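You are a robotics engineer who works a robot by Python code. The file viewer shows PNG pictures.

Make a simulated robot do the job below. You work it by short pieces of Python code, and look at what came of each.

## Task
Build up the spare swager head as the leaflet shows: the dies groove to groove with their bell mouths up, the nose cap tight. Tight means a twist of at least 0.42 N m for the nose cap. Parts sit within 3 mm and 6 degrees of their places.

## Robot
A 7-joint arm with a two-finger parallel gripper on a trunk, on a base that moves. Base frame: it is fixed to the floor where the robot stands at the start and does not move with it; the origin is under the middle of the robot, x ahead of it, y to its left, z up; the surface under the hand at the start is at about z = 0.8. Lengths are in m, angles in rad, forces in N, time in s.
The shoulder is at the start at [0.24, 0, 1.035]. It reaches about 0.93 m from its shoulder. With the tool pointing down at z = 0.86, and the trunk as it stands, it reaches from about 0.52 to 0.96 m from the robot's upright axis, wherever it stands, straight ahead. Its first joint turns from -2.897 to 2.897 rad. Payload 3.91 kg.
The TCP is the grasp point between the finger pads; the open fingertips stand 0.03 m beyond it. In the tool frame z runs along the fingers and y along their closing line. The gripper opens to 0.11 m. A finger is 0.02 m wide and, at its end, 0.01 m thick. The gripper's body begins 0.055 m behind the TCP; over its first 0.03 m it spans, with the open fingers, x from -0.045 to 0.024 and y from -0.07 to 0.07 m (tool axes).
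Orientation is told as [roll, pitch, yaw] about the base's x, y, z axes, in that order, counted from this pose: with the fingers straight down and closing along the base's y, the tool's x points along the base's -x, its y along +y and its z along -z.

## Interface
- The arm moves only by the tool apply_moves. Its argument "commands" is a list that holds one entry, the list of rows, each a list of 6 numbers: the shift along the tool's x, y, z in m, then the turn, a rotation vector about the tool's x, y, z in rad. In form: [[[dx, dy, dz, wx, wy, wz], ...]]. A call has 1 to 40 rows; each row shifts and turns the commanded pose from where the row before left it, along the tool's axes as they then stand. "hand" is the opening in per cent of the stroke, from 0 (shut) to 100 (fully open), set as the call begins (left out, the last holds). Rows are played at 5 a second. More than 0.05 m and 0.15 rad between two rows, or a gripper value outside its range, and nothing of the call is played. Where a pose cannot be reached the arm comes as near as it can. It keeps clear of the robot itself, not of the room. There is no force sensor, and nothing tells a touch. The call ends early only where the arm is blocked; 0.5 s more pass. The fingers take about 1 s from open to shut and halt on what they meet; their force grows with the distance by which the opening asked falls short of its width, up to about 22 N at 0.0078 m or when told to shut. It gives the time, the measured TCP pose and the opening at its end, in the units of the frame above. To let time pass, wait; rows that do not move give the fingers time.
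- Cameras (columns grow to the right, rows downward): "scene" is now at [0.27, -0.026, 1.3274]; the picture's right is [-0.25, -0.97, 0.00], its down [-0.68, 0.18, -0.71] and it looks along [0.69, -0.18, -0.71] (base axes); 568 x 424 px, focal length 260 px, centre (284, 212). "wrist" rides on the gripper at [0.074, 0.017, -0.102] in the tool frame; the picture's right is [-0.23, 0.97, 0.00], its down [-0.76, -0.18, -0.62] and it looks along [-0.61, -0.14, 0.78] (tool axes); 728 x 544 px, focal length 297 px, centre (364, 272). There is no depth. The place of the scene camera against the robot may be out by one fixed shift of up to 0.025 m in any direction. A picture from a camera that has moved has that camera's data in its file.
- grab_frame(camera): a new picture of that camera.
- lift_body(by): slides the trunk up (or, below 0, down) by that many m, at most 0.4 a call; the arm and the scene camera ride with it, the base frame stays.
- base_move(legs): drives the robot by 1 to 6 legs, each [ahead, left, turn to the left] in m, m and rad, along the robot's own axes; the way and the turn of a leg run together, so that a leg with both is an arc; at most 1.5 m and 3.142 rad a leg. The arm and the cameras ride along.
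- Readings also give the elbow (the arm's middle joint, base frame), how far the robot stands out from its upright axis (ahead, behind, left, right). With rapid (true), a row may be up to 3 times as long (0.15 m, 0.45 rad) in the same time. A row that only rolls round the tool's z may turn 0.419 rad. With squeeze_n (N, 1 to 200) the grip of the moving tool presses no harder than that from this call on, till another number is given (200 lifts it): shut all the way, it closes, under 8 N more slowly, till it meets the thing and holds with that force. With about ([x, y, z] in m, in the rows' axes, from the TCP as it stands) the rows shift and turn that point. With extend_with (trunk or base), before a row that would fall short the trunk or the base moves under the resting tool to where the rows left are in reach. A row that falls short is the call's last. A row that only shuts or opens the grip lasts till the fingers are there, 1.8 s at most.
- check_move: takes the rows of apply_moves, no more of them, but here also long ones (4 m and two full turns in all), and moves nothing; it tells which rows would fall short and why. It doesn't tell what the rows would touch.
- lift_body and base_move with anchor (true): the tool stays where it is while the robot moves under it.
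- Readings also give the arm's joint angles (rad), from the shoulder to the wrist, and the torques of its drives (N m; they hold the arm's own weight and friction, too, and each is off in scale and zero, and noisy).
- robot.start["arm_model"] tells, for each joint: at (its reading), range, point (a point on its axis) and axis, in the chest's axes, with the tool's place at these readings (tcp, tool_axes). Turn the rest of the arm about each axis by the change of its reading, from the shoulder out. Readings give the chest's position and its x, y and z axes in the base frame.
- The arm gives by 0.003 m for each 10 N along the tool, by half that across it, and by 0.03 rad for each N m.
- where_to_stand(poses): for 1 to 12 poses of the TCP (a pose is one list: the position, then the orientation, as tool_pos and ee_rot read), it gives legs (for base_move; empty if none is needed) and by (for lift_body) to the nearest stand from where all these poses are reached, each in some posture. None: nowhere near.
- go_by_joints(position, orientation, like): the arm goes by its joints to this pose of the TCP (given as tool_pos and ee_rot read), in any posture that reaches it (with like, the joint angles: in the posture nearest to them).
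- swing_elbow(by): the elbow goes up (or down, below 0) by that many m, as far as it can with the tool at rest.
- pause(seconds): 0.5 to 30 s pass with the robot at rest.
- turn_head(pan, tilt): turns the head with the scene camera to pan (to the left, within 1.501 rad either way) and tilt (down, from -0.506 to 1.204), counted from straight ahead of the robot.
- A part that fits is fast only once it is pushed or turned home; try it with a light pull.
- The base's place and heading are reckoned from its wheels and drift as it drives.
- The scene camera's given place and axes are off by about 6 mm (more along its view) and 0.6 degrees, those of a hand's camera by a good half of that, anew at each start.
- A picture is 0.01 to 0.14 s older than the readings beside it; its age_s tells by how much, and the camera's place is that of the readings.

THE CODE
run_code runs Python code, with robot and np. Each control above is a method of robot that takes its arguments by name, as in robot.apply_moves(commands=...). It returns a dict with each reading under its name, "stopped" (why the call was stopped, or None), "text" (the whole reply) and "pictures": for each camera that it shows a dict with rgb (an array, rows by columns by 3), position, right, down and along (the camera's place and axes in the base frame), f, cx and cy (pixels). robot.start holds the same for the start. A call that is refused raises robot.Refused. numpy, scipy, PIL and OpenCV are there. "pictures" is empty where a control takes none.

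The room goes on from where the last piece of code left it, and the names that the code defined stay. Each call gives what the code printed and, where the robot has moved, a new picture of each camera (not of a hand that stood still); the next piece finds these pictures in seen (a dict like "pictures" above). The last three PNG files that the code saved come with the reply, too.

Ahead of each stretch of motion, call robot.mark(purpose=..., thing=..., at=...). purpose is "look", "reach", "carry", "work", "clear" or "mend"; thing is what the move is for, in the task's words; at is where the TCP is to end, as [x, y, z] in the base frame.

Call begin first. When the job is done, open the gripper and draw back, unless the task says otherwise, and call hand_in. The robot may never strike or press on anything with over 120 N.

Request:
begin()

```text
The code runs in /workdir/runs/start0.
time_s: 0.0
tool_pos: [0.6577, -0.1034, 1.1454]
ee_rot: [0.0, 0.001, 0.0]
grip_width: 0.11
joint angles: [-0.71, 1.99, 1.084, 1.679, 1.063, 1.962, 1.965]
joint torques: [0.13, 13.02, -8.62, -3.07, 0.0, -0.04, 0.03]
elbow: [0.5031, 0.1878, 1.1957]
trunk travel left (down, up): [-0.55, 0.132]
robot x, y, heading: [0.0, 0.0002, 0.001]
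stands out: [0.706, 0.34, 0.34, 0.34]
chest position: [0.139, 0.0011, 1.0357]
chest axes: [[1.0, 0.0, 0.0], [0.0, 1.0, 0.0], [0.0, 0.0, 1.0]]
head pan, tilt: [-0.255, 0.784]
at 0 s; pictures: scene, wrist
```

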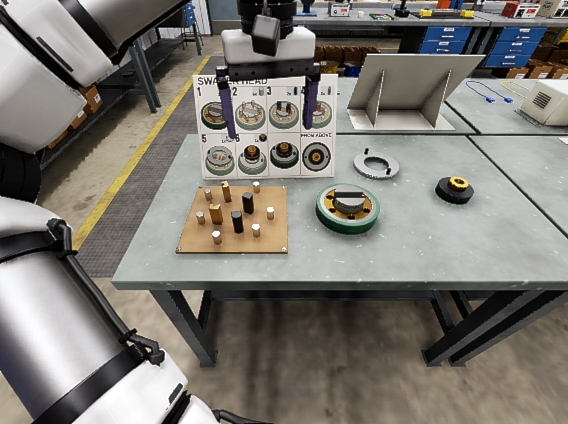

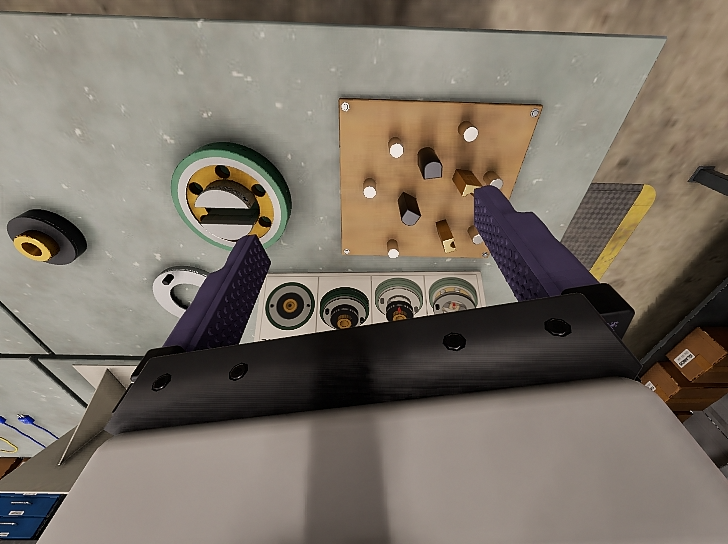

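```python
from PIL import Image
import cv2, os
print(robot.start.keys())
print(robot.start['text'])
for k,v in robot.start['pictures'].items():
    print(k,{a:b for a,b in v.items() if a!='rgb'})
print(robot.start['arm_model'])
def crop(p,box,s,name):
    im=Image.fromarray(np.asarray(p['rgb']).astype(np.uint8)).crop(box)
    im=im.resize((int(im.width*s),int(im.height*s)),Image.LANCZOS); im.save(name); return im
S0=robot.start['pictures']['scene'];W0=robot.start['pictures']['wrist']
crop(S0,(185,65,345,185),7,'a.png')
crop(S0,(165,135,485,265),4,'b.png')
crop(W0,(150,80,560,340),3,'c.png')
```

```text
dict_keys(['stopped', 'text', 'time_s', 'tool_pos', 'ee_rot', 'grip_width', 'joint angles', 'joint torques', 'elbow', 'trunk travel left (down, up)', 'robot x, y, heading', 'stands out', 'chest position', 'chest axes', 'head pan, tilt', 'pictures', 'arm_model'])
time_s: 0.0
tool_pos: [0.6577, -0.1034, 1.1454]
ee_rot: [0.0, 0.001, 0.0]
grip_width: 0.11
joint angles: [-0.71, 1.99, 1.084, 1.679, 1.063, 1.962, 1.965]
joint torques: [0.13, 13.02, -8.62, -3.07, 0.0, -0.04, 0.03]
elbow: [0.5031, 0.1878, 1.1957]
trunk travel left (down, up): [-0.55, 0.132]
robot x, y, heading: [0.0, 0.0002, 0.001]
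stands out: [0.706, 0.34, 0.34, 0.34]
chest position: [0.139, 0.0011, 1.0357]
chest axes: [[1.0, 0.0, 0.0], [0.0, 1.0, 0.0], [0.0, 0.0, 1.0]]
head pan, tilt: [-0.255, 0.784]
scene {'position': array([ 0.27  , -0.026 ,  1.3274]), 'right': array([-0.2519, -0.9678,  0.    ]), 'down': array([-0.683 ,  0.1778, -0.7085]), 'along': array([ 0.6857, -0.1785, -0.7057]), 'f': 259.9, 'cx': 284.0, 'cy': 212.0, 'age_s': 0.114}
wrist {'position': array([ 0.5852, -0.0854,  1.2461]), 'right': array([2.266e-01, 9.740e-01, 6.000e-04]), 'down': array([ 0.7624, -0.1777,  0.6223]), 'along': array([ 0.6062, -0.1406, -0.7828]), 'f': 297.3, 'cx': 364.0, 'cy': 272.0, 'age_s': 0.104}
{'at': [-0.70965, 1.9895, 1.08402, 1.67831, 1.06221, 1.96158, 1.96507], 'range': [[-2.86234, 2.86234], [-1.15192, 2.16421], [-2.56563, 2.56563], [0.03491, 2.56563], [-2.86234, 2.86234], [-2.00713, 2.00713], [-3.00197, 3.00197]], 'point': [[0.1, 0.0, 0.1], [0.1, 0.0, 0.0], [0.1749, 0.0643, 0.0439], [0.3647, 0.1863, 0.1614], [0.4316, 0.1058, 0.2212], [0.5184, -0.1032, 0.3146], [0.5184, -0.1032, 0.2446]], 'axis': [[0.0, 0.0, -1.0], [0.6515, -0.7586, 0.0], [0.6931, 0.5953, 0.4065], [0.5773, -0.1207, -0.8075], [0.3548, -0.8537, 0.3813], [0.9235, 0.3837, -0.0001], [0.0001, -0.0004, -1.0]], 'slides': [False, False, False, False, False, False, False], 'tcp': [0.5184, -0.1033, 0.1096], 'tool_axes': [[-1.0, 0.0004, -0.0001], [0.0004, 1.0, -0.0004], [0.0001, -0.0004, -1.0]]}
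at 0 s; pictures: a.png, b.png, c.png
```

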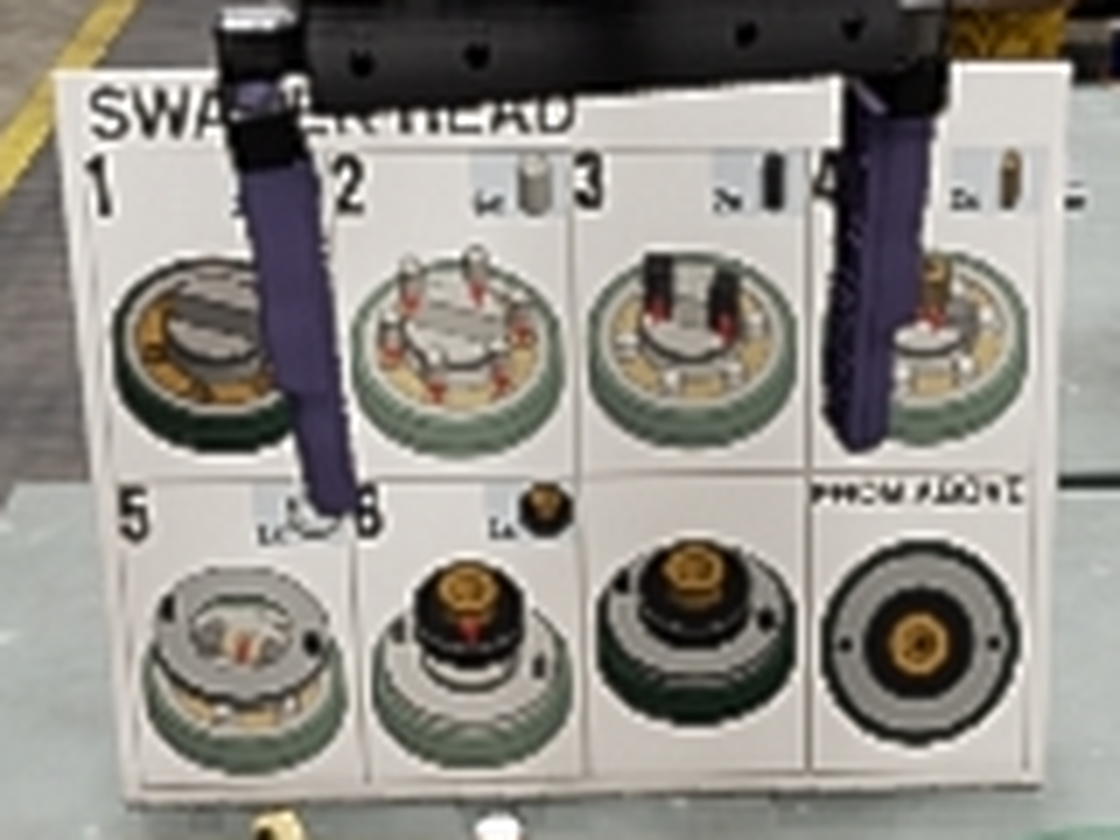

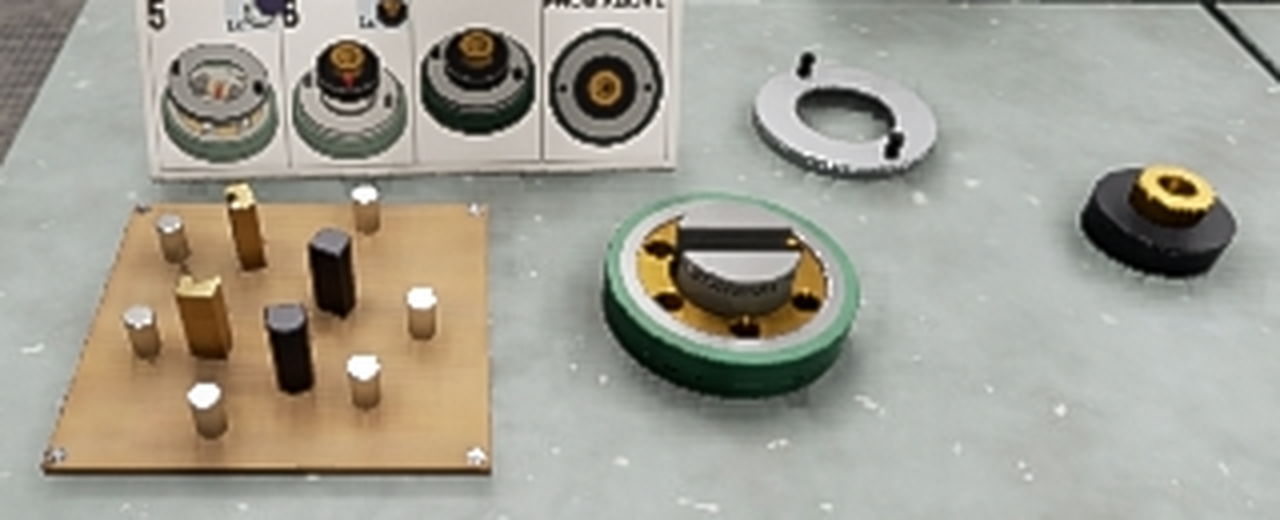

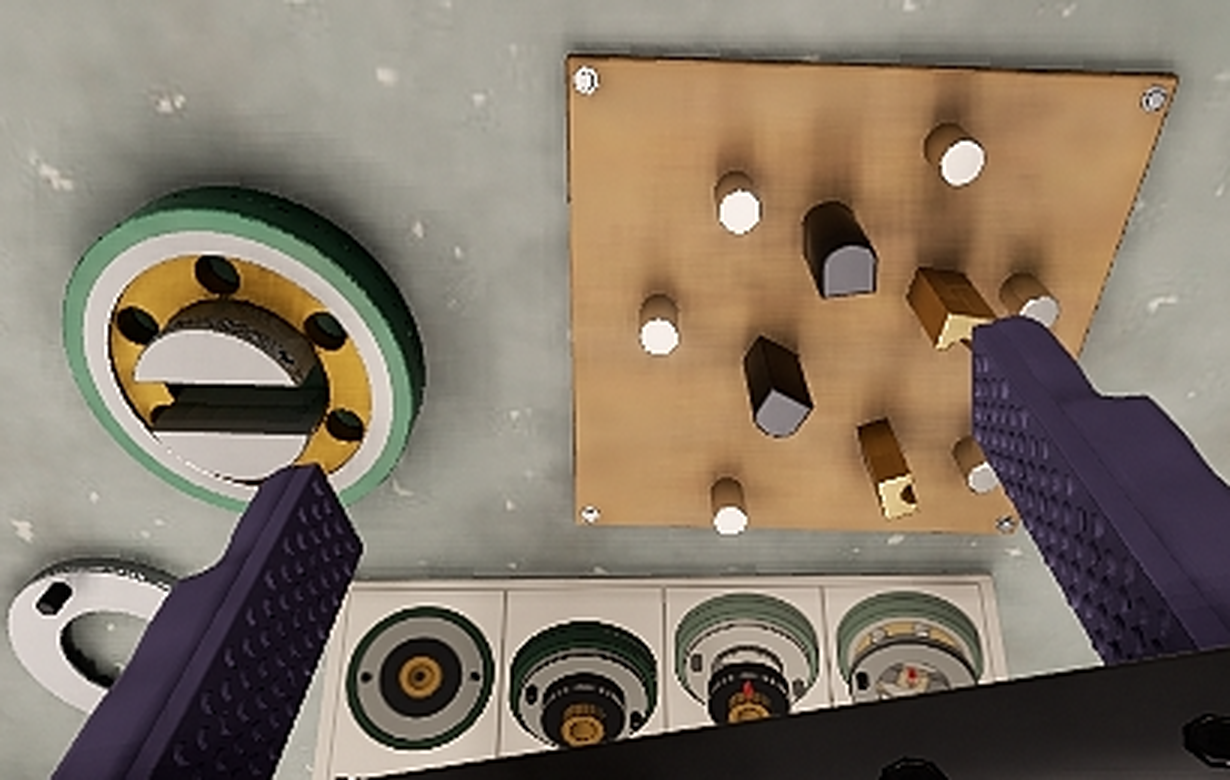

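```python
def ray(p,u,v):
    d=np.array(p['along'])+np.array(p['right'])*(u-p['cx'])/p['f']+np.array(p['down'])*(v-p['cy'])/p['f']
    return np.array(p['position'],float),d/np.linalg.norm(d)
def onz(p,u,v,z):
    o,d=ray(p,u,v); return o+d*(z-o[2])/d[2]
def proj(p,X):
    r=np.asarray(X,float)-p['position']; z=r@p['along']
    return np.stack([p['cx']+p['f']*(r@p['right'])/z,p['cy']+p['f']*(r@p['down'])/z],-1)
def tri(obs):
    A=np.zeros((3,3));b=np.zeros(3)
    rs=[ray(*o) for o in obs]
    for o,d in rs:
        M=np.eye(3)-np.outer(d,d);A+=M;b+=M@o
    X=np.linalg.solve(A,b)
    return X,[float(np.linalg.norm(np.cross(X-o,d))) for o,d in rs]
np.set_printoptions(precision=4,suppress=True,linewidth=160)
sb=lambda x,y:(165+x/4,135+y/4)
wb=lambda x,y:(150+x/3,80+y/3)
pairs={'scrFR':((477,456),(586,79)),'scrFL':((56,456),(1153,98)),'scrBR':((476,210),(590,514)),'scrBL':((143,209),(1006,523)),
'r1':((364,366),(740,211)),'r2':((422,298),(659,335)),'r3':((205,395),(962,162)),'r4':((366,194),(730,520)),'r5':((139,317),(1038,310)),'r6':((170,224),(984,478)),
'h1':((286,316),(848,270)),'h2':((331,243),(782,413)),'d2':((240,196),(897,497)),'hole':((744,328),(217,274)),'hole2':((805,300),(138,324)),'hole3':((668,300),(324,329)),'hole4':((660,247),(344,424)),'knob':((895,138),(50,604))}
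for k,(a,b) in pairs.items():
    print(k,*tri([(S0,*sb(*a)),(W0,*wb(*b))]))
print('cap',*tri([(S0,*sb(1175,187)),(W0,32,248)]))
crop(W0,(0,130,310,330),4,'a.png')
crop(W0,(330,85,550,270),6,'b.png')
crop(W0,(250,265,490,345),6,'c.png')
```

```text
scrFR [ 0.6503 -0.1255  0.8059] [0.00010549743833433942, 0.00010549743833440128]
scrFL [0.7179 0.1246 0.8004] [0.00488728058225448, 0.004887280582254356]
scrBR [ 0.8613 -0.18    0.8238] [3.9031827063464555e-05, 3.903182706356212e-05]
scrBL [0.9318 0.0607 0.8157] [0.005581790489420249, 0.005581790489420274]
r1 [ 0.7101 -0.069   0.841 ] [0.0011001751686640746, 0.0011001751686640735]
r2 [ 0.7553 -0.116   0.8464] [0.0005527217581950925, 0.0005527217581951172]
r3 [0.7134 0.0283 0.8373] [0.0025799442712286895, 0.0025799442712286587]
r4 [ 0.8625 -0.0996  0.8543] [0.0017007124823805442, 0.001700712482380532]
r5 [0.7882 0.0636 0.8401] [0.004265713929533279, 0.004265713929533236]
r6 [0.8774 0.0389 0.8414] [0.004324621294330467, 0.004324621294330663]
h1 [ 0.7355 -0.0284  0.8707] [0.0023138490462802697, 0.0023138490462802407]
h2 [ 0.7956 -0.0652  0.8715] [0.0015841542084304387, 0.0015841542084304799]
d2 [ 0.8543 -0.0137  0.875 ] [0.00379646136235197, 0.003796461362351917]
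hole [ 0.6845 -0.3132  0.8357] [0.002585946470873338, 0.002585946470873133]
hole2 [ 0.6981 -0.3637  0.8353] [0.0032010500446999174, 0.0032010500446996953]
hole3 [ 0.7193 -0.2744  0.8386] [0.0017219705800568558, 0.0017219705800569478]
hole4 [ 0.768  -0.2868  0.8411] [0.002621794719701095, 0.002621794719700911]
knob [ 0.8442 -0.5162  0.8373] [0.004486774735069903, 0.004486774735070014]
cap [ 0.7268 -0.6758  0.8457] [0.004208061236488652, 0.004208061236488742]
at 0 s; pictures: a.png, b.png, c.png
```

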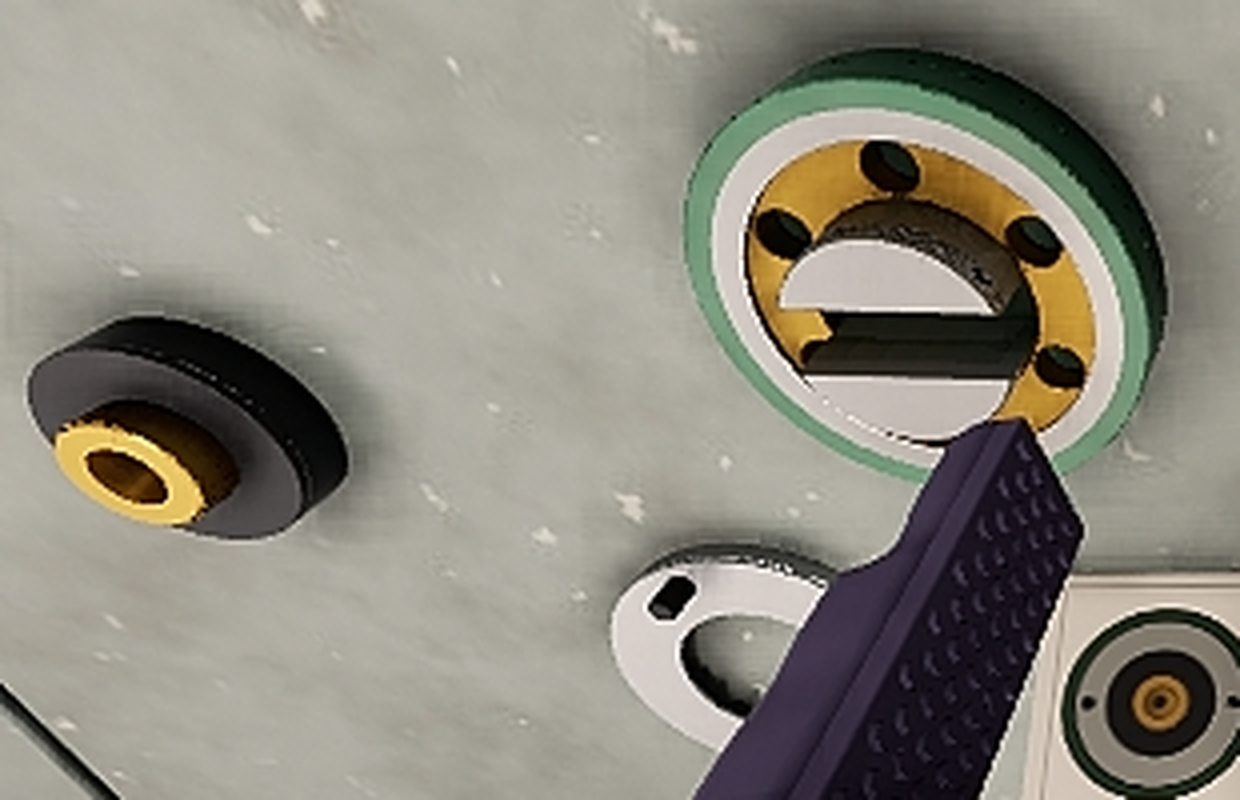

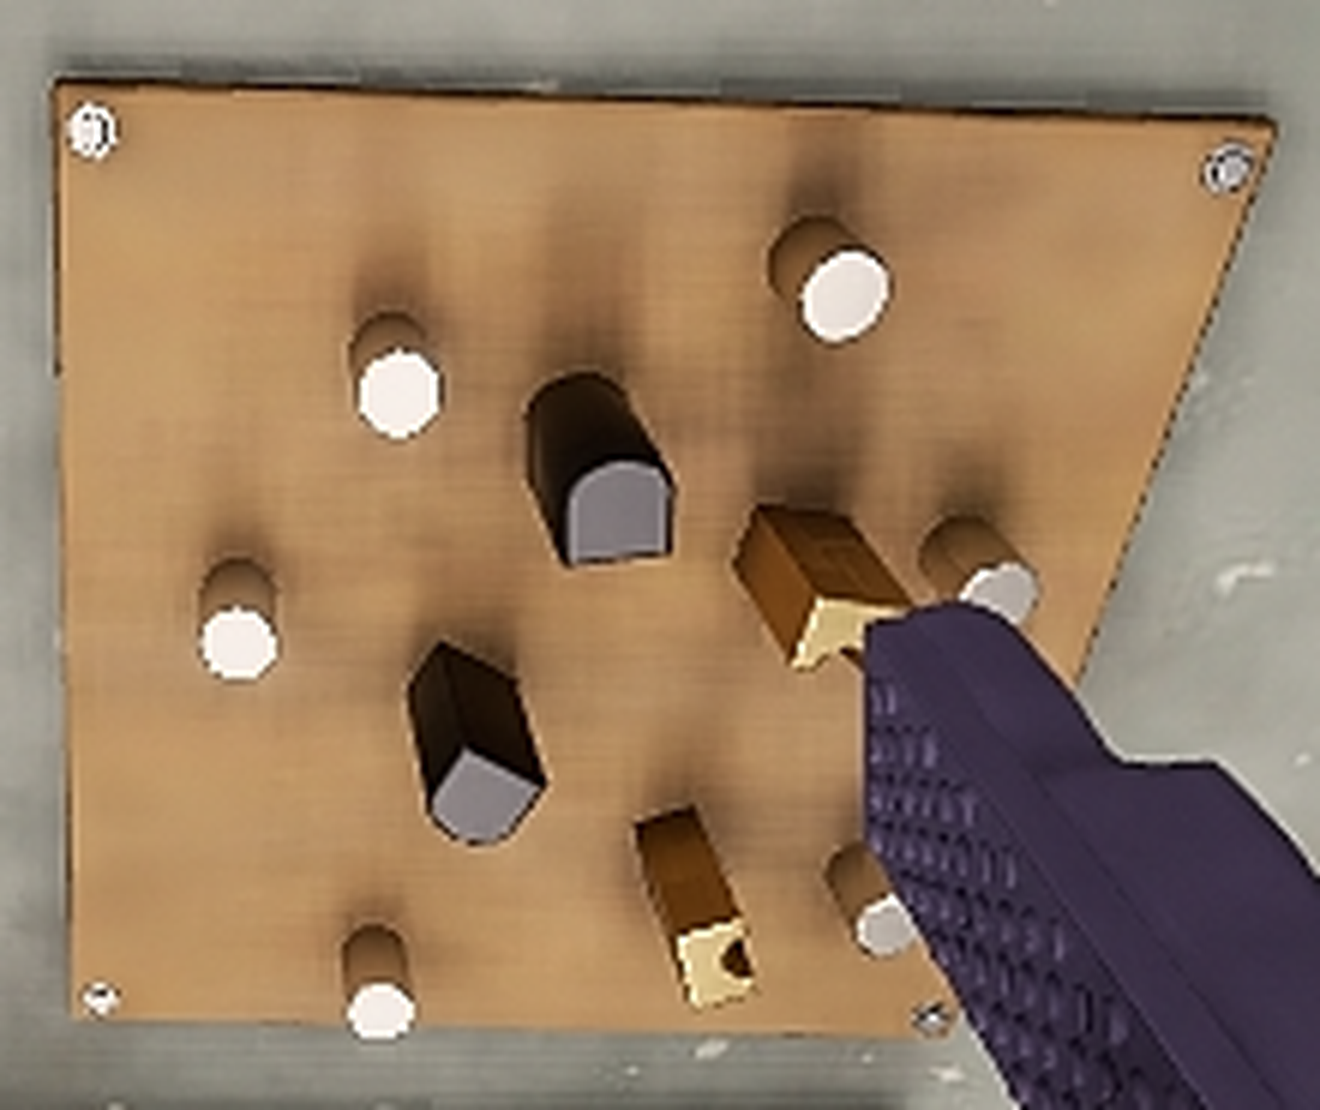

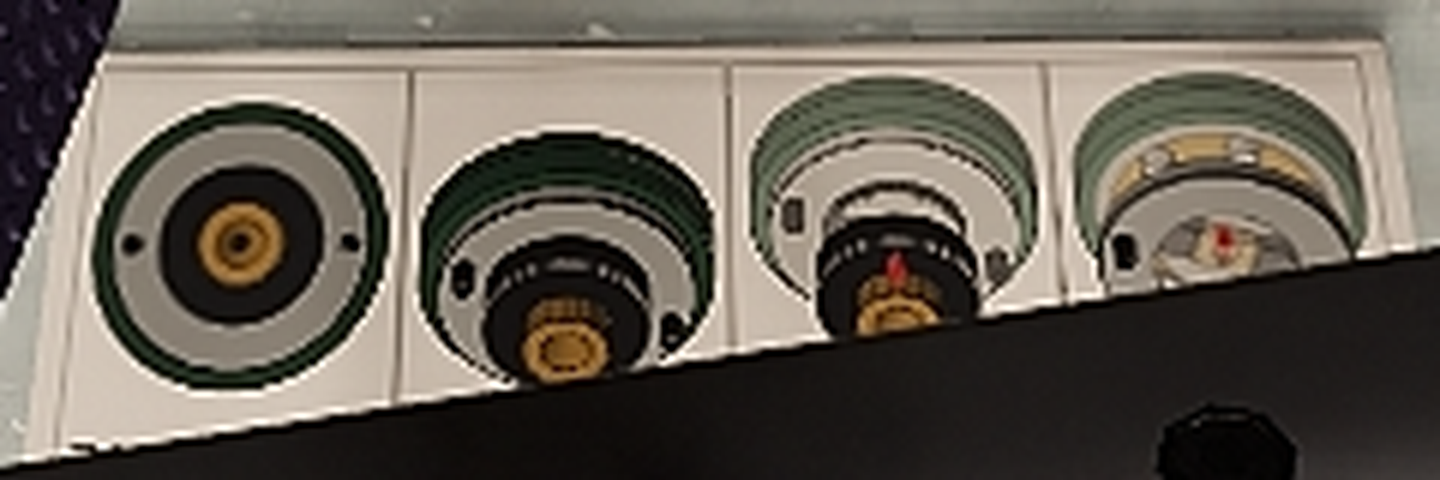

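```python
from scipy.spatial.transform import Rotation as Rot, Slerp
import pickle
R0=np.diag([-1.,1,-1])
def Rrpy(rpy): return Rot.from_euler('xyz',rpy).as_matrix()@R0
def Ryaw(deg,pitch=0,roll=0): return Rrpy([np.radians(roll),np.radians(pitch),np.radians(deg)])
CMD={'p':np.array(robot.start['tool_pos'],float),'R':Rrpy(robot.start['ee_rot'])}
LOG=[]   # wrist pictures with readings
SLOG=[]
def keep(r,tag):
    pc=r.get('pictures',{})
    e={'tag':tag,'p':np.array(r['tool_pos'],float),'R':Rrpy(r['ee_rot']),'w':r['grip_width'],'q':r['joint angles'],'tq':r['joint torques']}
    if 'wrist' in pc: LOG.append({**e,**pc['wrist']})
    if 'scene' in pc: SLOG.append({**e,**pc['scene']})
keep(robot.start,'start')
def poses2rows(P,Rs,p=None,R=None):
    p=CMD['p'] if p is None else p; R=CMD['R'] if R is None else R
    rows=[]
    for q,Q in zip(P,Rs):
        rows.append([*map(float,R.T@(q-p)),*map(float,Rot.from_matrix(R.T@Q).as_rotvec())]); p,R=q,Q
    return rows
def plan(wps,v=0.035,w=0.13,blend=0.03,endslow=True):
    # wps: list of (pos,R); rounded corners, eased speed
    pts=[CMD['p']]+[np.array(a,float) for a,_ in wps]; Rs=[CMD['R']]+[b for _,b in wps]
    seg=[max(np.linalg.norm(pts[i+1]-pts[i]),Rot.from_matrix(Rs[i].T@Rs[i+1]).magnitude()*v/w,1e-6) for i in range(len(wps))]
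    S=np.concatenate([[0],np.cumsum(seg)]); pts=np.array(pts)
    sl=Slerp(S,Rot.from_matrix(np.array(Rs)))
    lin=lambda s:np.array([np.interp(s,S,pts[:,k]) for k in range(3)])
    def pos(s):
        for i in range(1,len(S)-1):
            b=min(blend,seg[i-1]/2,seg[i]/2)
            if abs(s-S[i])<b:
                t=(s-S[i]+b)/(2*b); return (1-t)**2*lin(S[i]-b)+2*t*(1-t)*pts[i]+t*t*lin(S[i]+b)
        return lin(s)
    L=S[-1]; n=1
    while True:
        sp=np.minimum(1,np.minimum((np.arange(n)+1)/2.5,(n-np.arange(n))/(3.2 if endslow else 2)))
        if sp.sum()*v>=L: break
        n+=1
    ss=np.minimum(np.cumsum(sp)/sp.sum()*L,L)
    return [pos(s) for s in ss],[sl(s).as_matrix() for s in ss]
def show(r):
    print('t',r['time_s'],'pos',r['tool_pos'],'rot',np.degrees(r['ee_rot']).round(2),'w',r['grip_width'],'stop',r['stopped'],'| err mm',((np.array(r['tool_pos'])-CMD['p'])*1000).round(1),'deg',np.degrees(Rot.from_matrix(Rrpy(r['ee_rot'])@CMD['R'].T).as_rotvec()).round(2))
    print('   q',r['joint angles'],'tq',r['joint torques'],'elbow',r['elbow'])
def play(P,Rs,tag='',**kw):
    global last
    for i in range(0,len(P),40):
        rows=poses2rows(P[i:i+40],Rs[i:i+40])
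        r=robot.apply_moves(commands=[rows],**kw)
        CMD['p']=np.array(P[i:i+40][-1]);CMD['R']=Rs[i:i+40][-1]
        last=r; keep(r,tag); show(r)
        if r['stopped']: print(r['text']); break
    return r
def go(wps,tag='',v=0.035,w=0.13,blend=0.03,**kw):
    P,Rs=plan(wps,v,w,blend); return play(P,Rs,tag,**kw)
def chk(wps,v=0.035,w=0.13):
    P,Rs=plan(wps,v,w); return robot.check_move(commands=[poses2rows(P,Rs)[:40]])['text']
def grip(pc,tag='',n=1,**kw):
    return play([CMD['p']]*n,[CMD['R']]*n,tag,hand=pc,**kw)
wp=[((0.755,-0.135,1.01),Ryaw(-14))]
print(chk(wp))
robot.mark(purpose='reach',thing='first roller',at=[0.755,-0.116,0.86])
r=go(wp,'in1',hand=42)
print(r['pictures'].keys())
```

```text
every row is in reach
t 1.9 pos [0.7547, -0.136, 1.009] rot [ -0.06   0.   -14.21] w 0.0465 stop None | err mm [-0.3 -1.  -1. ] deg [-0.06  0.01 -0.21]
   q [-0.559, 1.827, 1.37, 1.56, 1.311, 1.768, 2.335] tq [-0.04, 15.55, -10.64, -1.45, 0.13, -0.09, 0.0] elbow [0.5515, 0.155, 1.1345]
dict_keys([])
at 2 s; pictures: scene, wrist
```

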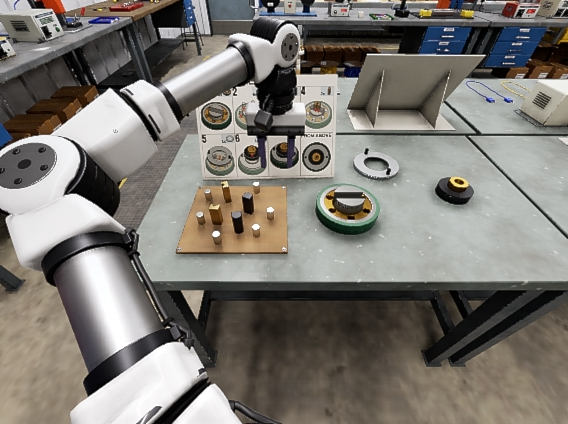

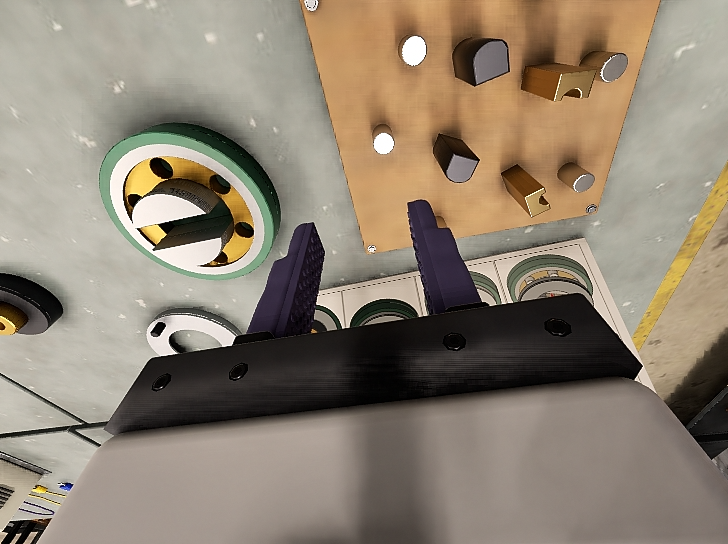

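```python
def snap(tag,scene=False):
    r=robot.grab_frame(camera='wrist')
    rr=dict(last); rr.update({k:v for k,v in r.items() if k!='pictures'}); rr['pictures']=dict(r['pictures'])
    if scene: rr['pictures'].update(robot.grab_frame(camera='scene')['pictures'])
    keep(rr,tag); return LOG[-1]
W1=snap('in1',True)
print({k:v for k,v in W1.items() if k!='rgb'})
print({k:v for k,v in seen['wrist'].items() if k!='rgb'})
crop(W1,(90,110,300,290),6,'a.png')
crop(W1,(350,0,650,260),4,'b.png')
crop(SLOG[-1],(185,65,345,185),7,'c.png')
```

```text
{'tag': 'in1', 'p': array([ 0.7547, -0.136 ,  1.009 ]), 'R': array([[-0.9694,  0.2455, -0.0002],
       [ 0.2455,  0.9694, -0.001 ],
       [ 0.    , -0.001 , -1.    ]]), 'w': 0.0465, 'q': [-0.559, 1.827, 1.37, 1.56, 1.311, 1.768, 2.335], 'tq': [-0.04, 15.55, -10.64, -1.45, 0.13, -0.09, 0.0], 'position': array([ 0.6889, -0.1006,  1.1098]), 'right': array([ 0.4597,  0.8881, -0.0004]), 'down': array([ 0.6948, -0.3594,  0.623 ]), 'along': array([ 0.5531, -0.2865, -0.7823]), 'f': 297.3, 'cx': 364.0, 'cy': 272.0, 'age_s': 0.105}
{'position': array([ 0.6889, -0.1006,  1.1098]), 'right': array([ 0.4597,  0.8881, -0.0004]), 'down': array([ 0.6948, -0.3594,  0.623 ]), 'along': array([ 0.5531, -0.2865, -0.7823]), 'f': 297.3, 'cx': 364.0, 'cy': 272.0, 'age_s': 0.105}
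at 2 s; pictures: a.png, b.png, c.png
```

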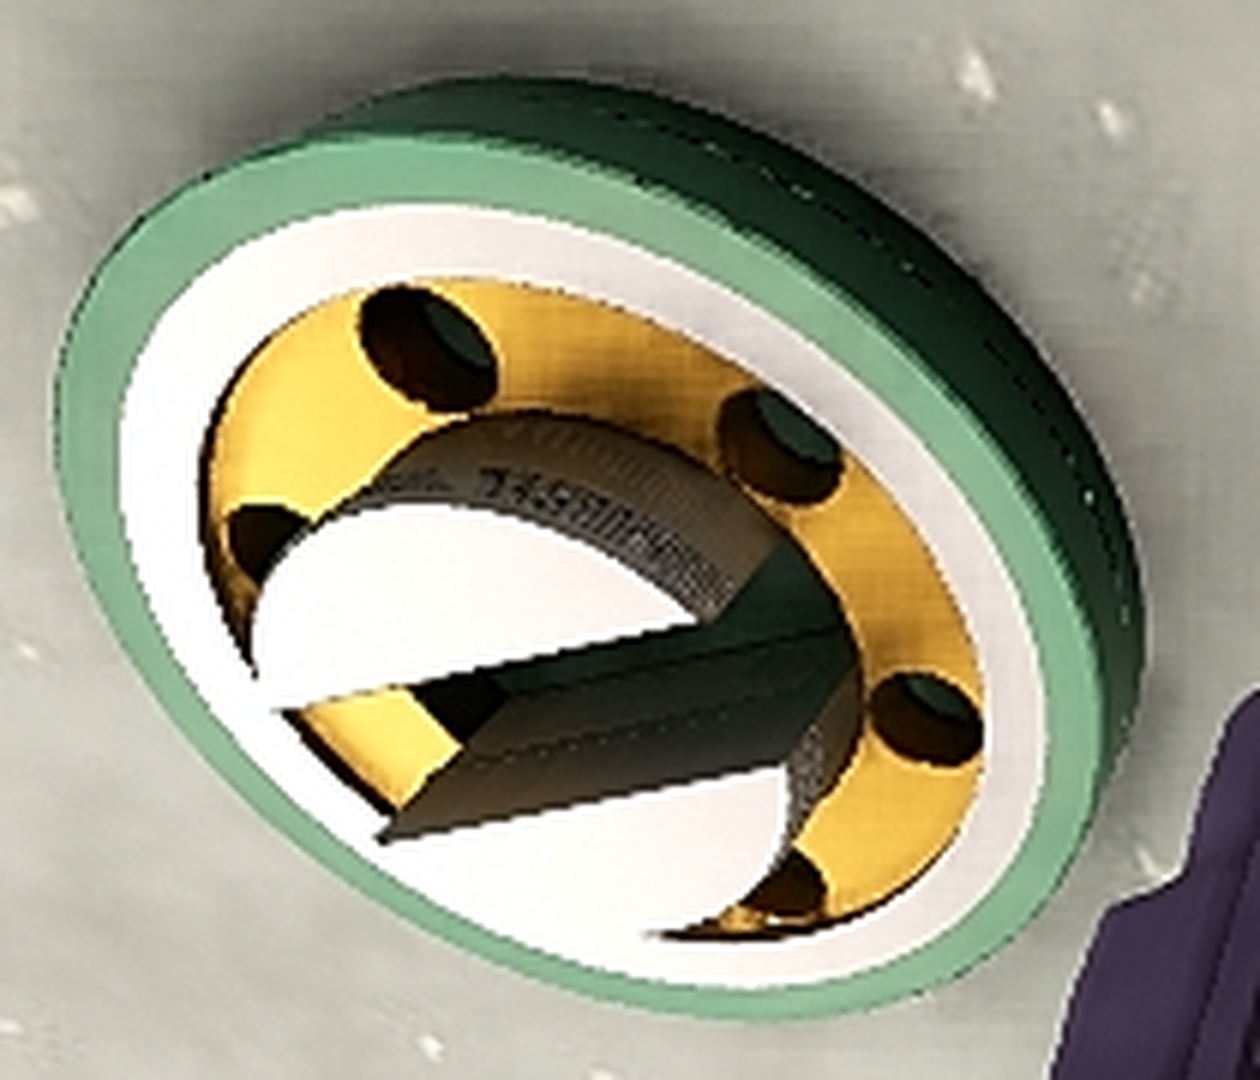

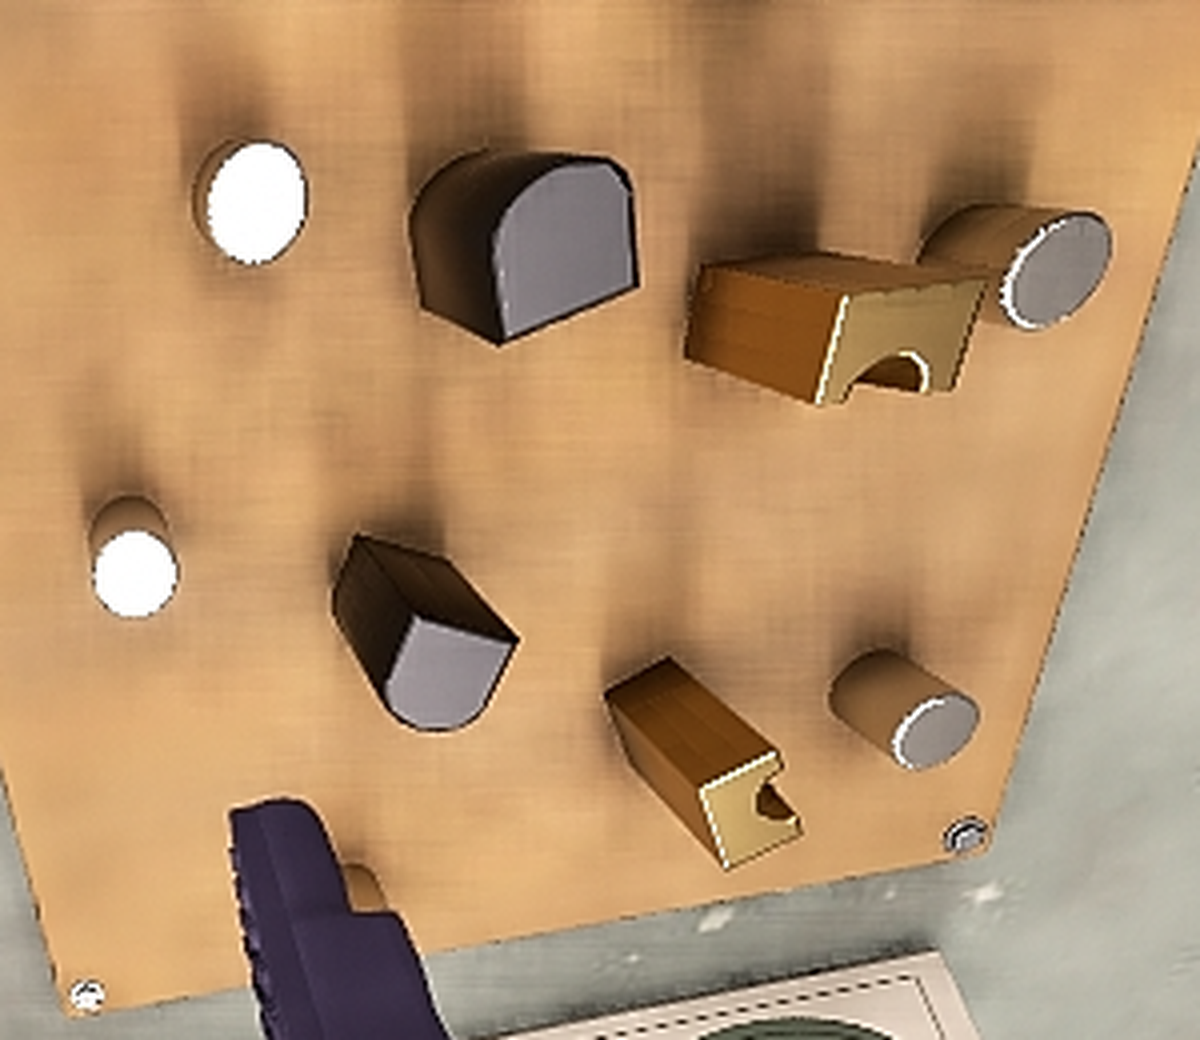

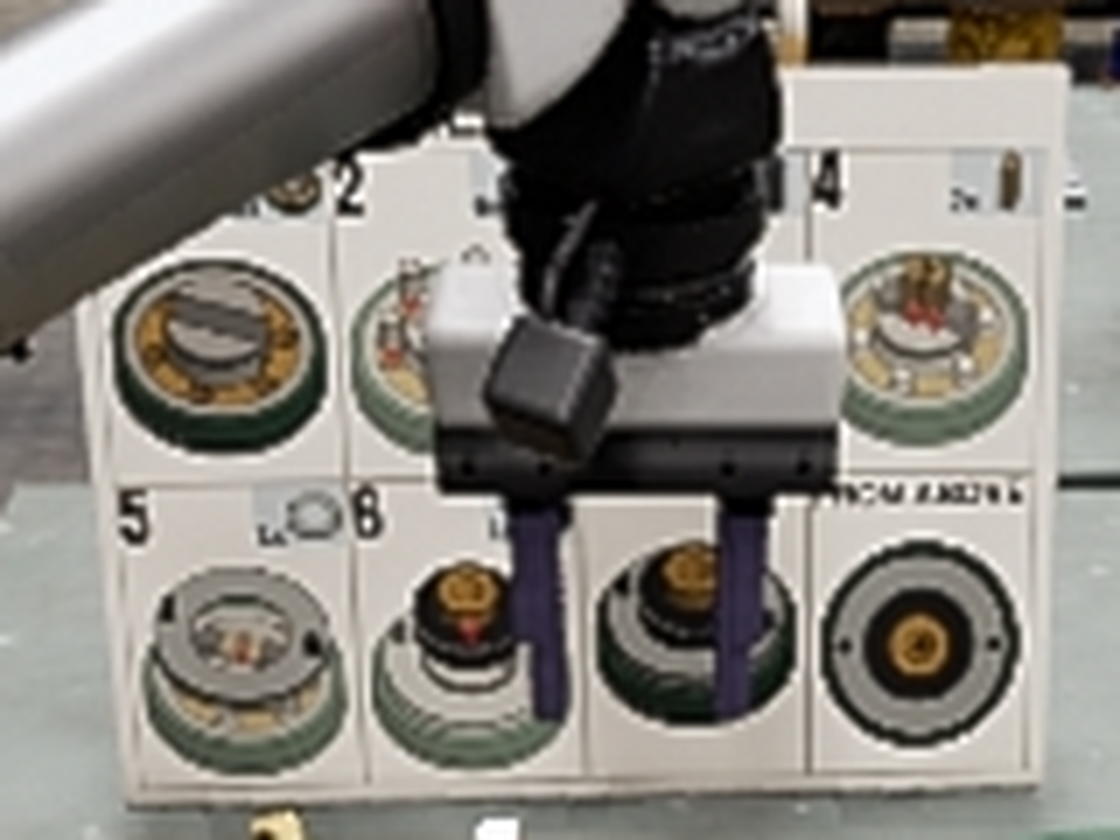

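```python
W0=LOG[0]
b0=lambda x,y:(330+x/6,85+y/6)
a0=lambda x,y:(0+x/4,130+y/4)
b1=lambda x,y:(350+x/4,y/4)
a1=lambda x,y:(90+x/6,110+y/6)
PP={'scrBR':(b0(100,998),b1(87,995)),'scrBL':(b0(931,1017),b1(965,834)),'scrFR':(b0(92,130),(311.5,4)),
'r1':(b0(399,393),b1(257,202)),'r2':(b0(239,643),b1(135,574)),'r6':(b0(887,925),b1(936,732)),
'h1a':(b0(568,567),b1(499,345)),'h1b':(b0(672,553),b1(639,286)),'h2a':(b0(468,747),b1(416,614)),'h2b':(b0(547,786),b1(520,640)),
'h2abot':(b0(443,642),b1(358,534)),'d2bot':(b0(636,824),b1(604,694)),'d2bot2':(b0(692,805),b1(669,657)),
'd2a':(b0(676,935),b1(700,787)),'d2b':(b0(697,1008),b1(727,868)),'d1a':(b0(816,598),b1(845,294)),'d1b':(b0(793,668),b1(818,405)),
'hole166':(a0(890,166),a1(428,349)),'hole106':(a0(1034,241),a1(780,446)),'hole46':(a0(1059,367),a1(927,720)),
'slotA':(a0(779,308),a1(272,712)),'slotB':(a0(1000,314),a1(702,622)),'slotC':(a0(803,376),a1(380,843)),'slotD':(a0(1010,379),a1(783,766)),'knob':(a0(664,605),(154,334))}
for k,(a,b) in PP.items():
    X,e=tri([(W0,*a),(W1,*b)]); print(k,X,round(e[0]*1000,2))
```

```text
scrBR [ 0.8661 -0.182   0.8189] 1.55
scrBL [0.9524 0.0638 0.7883] 1.51
scrFR [ 0.6526 -0.1277  0.7934] 1.01
r1 [ 0.7149 -0.0701  0.8244] 0.41
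r2 [ 0.7666 -0.1194  0.8215] 1.0
r6 [0.8888 0.0398 0.8243] 1.61
h1a [ 0.7544 -0.0397  0.8471] 0.75
h1b [ 0.7559 -0.0161  0.8498] 0.04
h2a [ 0.7971 -0.0676  0.8418] 0.39
h2b [ 0.8127 -0.0493  0.8419] 0.19
h2abot [ 0.7938 -0.0678  0.7859] 0.73
d2bot [ 0.8708 -0.0184  0.7726] 0.49
d2bot2 [ 0.8625 -0.0033  0.7827] 0.92
d2a [ 0.8624 -0.0213  0.8472] 1.17
d2b [ 0.8933 -0.0161  0.8395] 1.21
d1a [0.7725 0.0148 0.8541] 0.57
d1b [0.7901 0.0099 0.8513] 0.56
hole166 [ 0.6874 -0.3157  0.8277] 1.2
hole106 [ 0.7251 -0.2787  0.8264] 1.08
hole46 [ 0.7753 -0.2913  0.8282] 1.21
slotA [ 0.7162 -0.3614  0.8607] 0.95
slotB [ 0.735  -0.2849  0.8646] 1.49
slotC [ 0.7417 -0.3672  0.8616] 0.43
slotD [ 0.7601 -0.2937  0.8634] 1.39
knob [ 0.8426 -0.5107  0.8384] 1.47
at 2 s; pictures: none, as the robot has not moved
```

```python
from scipy.ndimage import map_coordinates, gaussian_filter
from scipy.optimize import least_squares
def samp(img,uv,order=1):
    uv=np.asarray(uv); co=[uv[...,1]-0.5,uv[...,0]-0.5]
    if img.ndim==2: return map_coordinates(img,co,order=order,mode='nearest')
    return np.stack([map_coordinates(img[...,c],co,order=order,mode='nearest') for c in range(3)],-1)
g=np.asarray(W0['rgb']).astype(float).mean(2)
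xs=np.arange(10,660,10);ys=[]
for x in xs:
    y0=12+25*x/667; yy=np.arange(y0-8,y0+14,0.25)
    pr=np.mean([samp(g,np.stack([np.full_like(yy,x+d),yy+d*25/667],-1)) for d in range(-4,5)],0)
    d=np.gradient(gaussian_filter(pr,2)); ys.append(yy[np.argmax(d)])
ys=np.array(ys);c=np.polyfit(xs,ys,1);print((ys-np.polyval(c,xs)).round(1))
def rect(p,z,x0,x1,y0,y1,res):
    X,Y=np.meshgrid(np.arange(x1,x0,-res),np.arange(y1,y0,-res),indexing='ij')
    uv=proj(p,np.stack([X,Y,np.full_like(X,z)],-1))
    im=samp(np.asarray(p['rgb']).astype(float),uv)
    h,w=p['rgb'].shape[:2]
    im[(uv[...,0]<0)|(uv[...,0]>w)|(uv[...,1]<0)|(uv[...,1]>h)]=0
    return im
def save(a,n): Image.fromarray(np.clip(a,0,255).astype(np.uint8)).save(n)
save(np.vstack([rect(p,0.8,0.53,1.0,-0.8,0.25,0.001) for p in (W0,W1)]),'a.png')
save(rect(S0,0.8,0.45,1.1,-0.85,0.3,0.001),'b.png')
```

```text
[ 0.3 -0.2  0.5  0.  -0.2  0.3 -0.  -0.   0.2 -0.3  0.2 -0.1 -0.6  0.2 -0.1 -0.4  0.1 -0.4  0.1 -0.2 -0.4  0.3 -0.2 -0.2  0.  -0.2  0.   0.  -0.3 -0.  -0.3
  0.2  0.2 -0.1  0.2  0.2  0.1  0.1 -0.1  0.1  0.1  0.1  0.1  0.3  0.1  0.   0.3  0.   0.3 -0.  -0.   0.2 -0.  -0.  -0.1 -0.1 -0.1  0.2 -0.1 -0.1  0.1 -0.1
 -0.2 -0.2 -0.2]
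at 2 s; pictures: a.png, b.png
```

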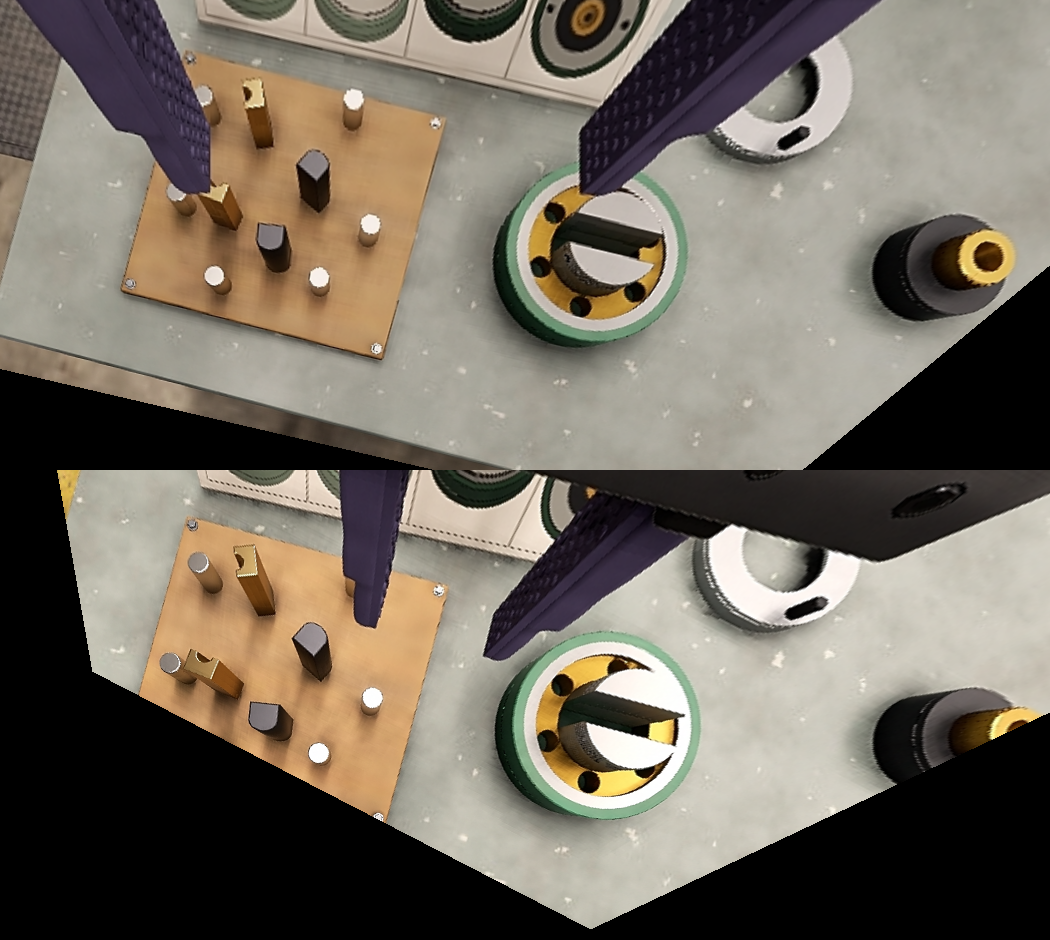

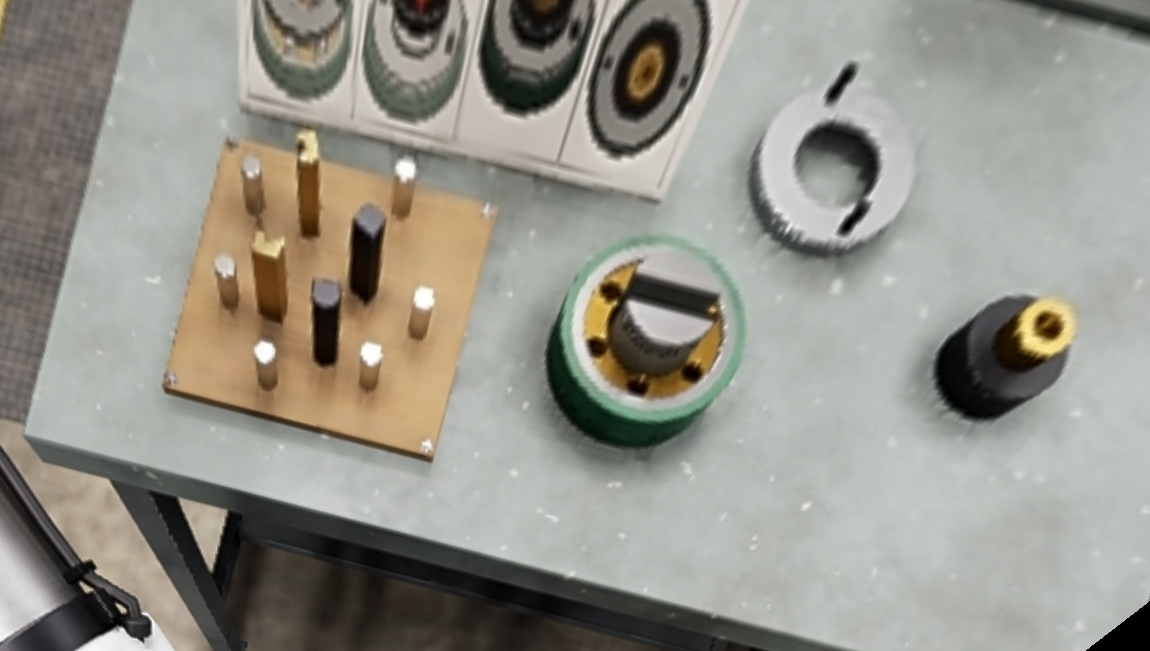

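```python
from scipy.ndimage import binary_erosion, binary_dilation, maximum_filter, binary_closing, binary_opening
# nominal mount from the readings
def mount(e):
    C=np.stack([e['right'],e['down'],e['along']],1); return e['R'].T@(e['position']-e['p']), e['R'].T@C
for e in LOG: print(*mount(e))
TC=np.mean([mount(e)[0] for e in LOG],0)
CAL={'dt':np.zeros(3),'dr':np.zeros(3),'zt':0.795,'pn':{}}
def cam(i,cal=None,noise=True):
    cal=cal or CAL; e=LOG[i] if isinstance(i,(int,np.integer)) else i
    if isinstance(i,(int,np.integer)) and i<0: i=len(LOG)+i
    C=np.stack([e['right'],e['down'],e['along']],1); U,_,Vt=np.linalg.svd(C); C=U@Vt
    R=e['R']; pos=e['position']+R@cal['dt']; C=R@Rot.from_rotvec(cal['dr']).as_matrix()@R.T@C
    p=e['p']
    if noise and isinstance(i,(int,np.integer)) and i in cal['pn']:
        n=cal['pn'][i]; Q=Rot.from_rotvec(n[3:]).as_matrix(); pos=p+n[:3]+Q@(pos-p); C=Q@C; p=p+n[:3]; R=Q@R
    return {'rgb':e['rgb'],'position':pos,'right':C[:,0],'down':C[:,1],'along':C[:,2],'f':e['f']*cal.get('fs',1),'cx':e['cx'],'cy':e['cy'],'p':p,'R':R,'w':e['w']}
RX=(0.50,1.10,-0.85,0.25); RES=0.0005
def g2w(r,c): return np.array([RX[1]-r*RES,RX[3]-c*RES])
def tablemap(i):
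    c=cam(i); z=CAL['zt']
    rgb=np.asarray(c['rgb']).astype(float); s=np.stack([gaussian_filter(rgb[...,k],1.0) for k in range(3)],-1)
    R_,G_,B_=s[...,0],s[...,1],s[...,2]
    ok=(G_>105)&(R_/(G_+1)>0.86)&(R_/(G_+1)<1.015)&(B_/(G_+1)>0.82)&(B_/(G_+1)<1.0)&(G_<215)
    ok=binary_opening(binary_closing(ok,iterations=5),iterations=4)
    ok[440:]=False
    X,Y=np.meshgrid(RX[1]-np.arange(int((RX[1]-RX[0])/RES))*RES,RX[3]-np.arange(int((RX[3]-RX[2])/RES))*RES,indexing='ij')
    P=np.stack([X,Y,np.full_like(X,z)],-1); uv=proj(c,P); dep=(P-c['position'])@c['along']
    vis=(uv[...,0]>3)&(uv[...,0]<725)&(uv[...,1]>3)&(uv[...,1]<541)&(dep>0.02)
    m=vis&(samp(ok.astype(float),uv)>0.99)
    # table only: behind the front edge, before the leaflet, off the head
    u=X*np.cos(np.radians(-14))+Y*np.sin(np.radians(-14))
    m&=(u>0.60)&((u<0.92)|((Y<-0.42)&(u<1.08)))&(Y<0.2)
    m&=np.hypot(X-0.737,Y+0.328)>0.095
    im=samp(rgb.mean(2),uv)
    dist=np.linalg.norm(P-c['position'],axis=-1); gs=dep/c['f']*np.sqrt(dist/(c['position'][2]-z))*np.sqrt(dep/dist)
    hp=(gaussian_filter(im,1.6)-gaussian_filter(im,8))
    return {'hp':hp.astype(np.float32),'m':cv2.erode(m.astype(np.uint8),np.ones((37,37),np.uint8))>0,'gs':gs.astype(np.float32),'cam':{k:v for k,v in c.items() if k!='rgb'},'z':z}
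TM={}; TRK=[]
def match(a,b,r,c,sr=20,h=16):
    T=a['hp'][r-h:r+h+1,c-h:c+h+1]; 
    if r-h-sr<0 or c-h-sr<0: return None
    S=b['hp'][r-h-sr:r+h+sr+1,c-h-sr:c+h+sr+1]
    if S.shape!=(2*(h+sr)+1,)*2: return None
    M=cv2.matchTemplate(S,T,cv2.TM_CCOEFF_NORMED); k=np.unravel_index(M.argmax(),M.shape)
    if M[k]<0.8 or min(k)<1 or max(k)>2*sr-1: return None
    f=lambda l,m,n:0.5*(l-n)/(l-2*m+n)
    rr=r+k[0]-sr+f(M[k[0]-1,k[1]],M[k],M[k[0]+1,k[1]]); cc=c+k[1]-sr+f(M[k[0],k[1]-1],M[k],M[k[0],k[1]+1])
    if not b['m'][int(rr),int(cc)]: return None
    return rr,cc
def px(t,r,c): return proj(t['cam'],np.array([*g2w(r,c),t['z']]))
def addview(i):
    t=TM[i]=tablemap(i); n=0
    for tr in TRK:
        j,r,c=tr['ref']
        if t['m'][r,c] and t['gs'][r,c]<0.0028:
            m=match(TM[j],t,r,c)
            if m: tr['obs'][i]=px(t,*m); n+=1
    pk=(t['hp']==maximum_filter(t['hp'],21))&(t['hp']>5)&t['m']&(t['gs']<0.0028)
    for r,c in zip(*np.nonzero(pk)):
        xy=g2w(r,c)
        if any(i in tr['obs'] and np.linalg.norm(tr['xy']-xy)<0.01 for tr in TRK): continue
        tr={'ref':(i,r,c),'xy':xy,'obs':{i:px(t,r,c)}}
        for j in TM:
            if j!=i and TM[j]['m'][r,c] and TM[j]['gs'][r,c]<0.0028:
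                m=match(t,TM[j],r,c)
                if m: tr['obs'][j]=px(TM[j],*m); n+=1
        TRK.append(tr)
    print('view',i,'matches',n,'tracks',len(TRK))
addview(0);addview(1)
im=np.asarray(W1['rgb']).copy()
for tr in TRK:
    if len(tr['obs'])>1: cv2.circle(im,tuple(int(x) for x in tr['obs'][1]),5,(255,0,0),1); X,e=tri([(cam(i),*o) for i,o in tr['obs'].items()]); print(X,round(e[0]*1000,2))
save(im,'a.png')
```

```text
[ 0.0726  0.018  -0.1006] [[-0.2266 -0.7618 -0.607 ]
 [ 0.974  -0.1777 -0.1406]
 [-0.0008 -0.6231  0.7822]]
[ 0.0725  0.0181 -0.1008] [[-0.2276 -0.7618 -0.6065]
 [ 0.9738 -0.1785 -0.1412]
 [-0.0006 -0.6228  0.7824]]
view 0 matches 0 tracks 59
view 1 matches 28 tracks 88
[0.8878 0.1675 0.7832] 1.39
[ 0.8592 -0.8067  0.8005] 0.08
[ 0.8553 -0.7313  0.8014] 0.14
[ 0.8245 -0.6365  0.8005] 0.36
[ 0.8237 -0.4428  0.801 ] 0.78
[0.8262 0.149  0.7832] 1.07
[ 0.8154 -0.5768  0.8002] 0.55
[ 0.8152 -0.2121  0.7969] 1.41
[ 0.8053 -0.2111  0.7955] 1.44
[ 0.7984 -0.4707  0.8001] 0.8
[ 0.7848 -0.6127  0.7998] 0.44
[ 0.7505 -0.5526  0.7993] 0.63
[ 0.7367 -0.2221  0.7934] 1.2
[ 0.713  -0.2117  0.7913] 1.18
[ 0.7104 -0.6032  0.7988] 0.5
[ 0.7007 -0.51    0.7984] 0.7
[ 0.6924 -0.4582  0.798 ] 0.75
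[ 0.6719 -0.5619  0.798 ] 0.54
[ 0.6602 -0.4355  0.7972] 0.79
[ 0.6492 -0.1777  0.7911] 0.95
[ 0.6248 -0.4663  0.7972] 0.66
[ 0.8314 -0.4633  0.8009] 0.87
[ 0.8132 -0.4077  0.8072] 2.2
[ 0.6976 -0.568   0.7986] 0.42
[ 0.6895 -0.4689  0.7978] 0.76
[ 0.661  -0.1761  0.7908] 0.92
[ 0.6074 -0.3924  0.7958] 0.78
[ 0.5688 -0.3197  0.7949] 0.78
at 2 s; pictures: a.png
```

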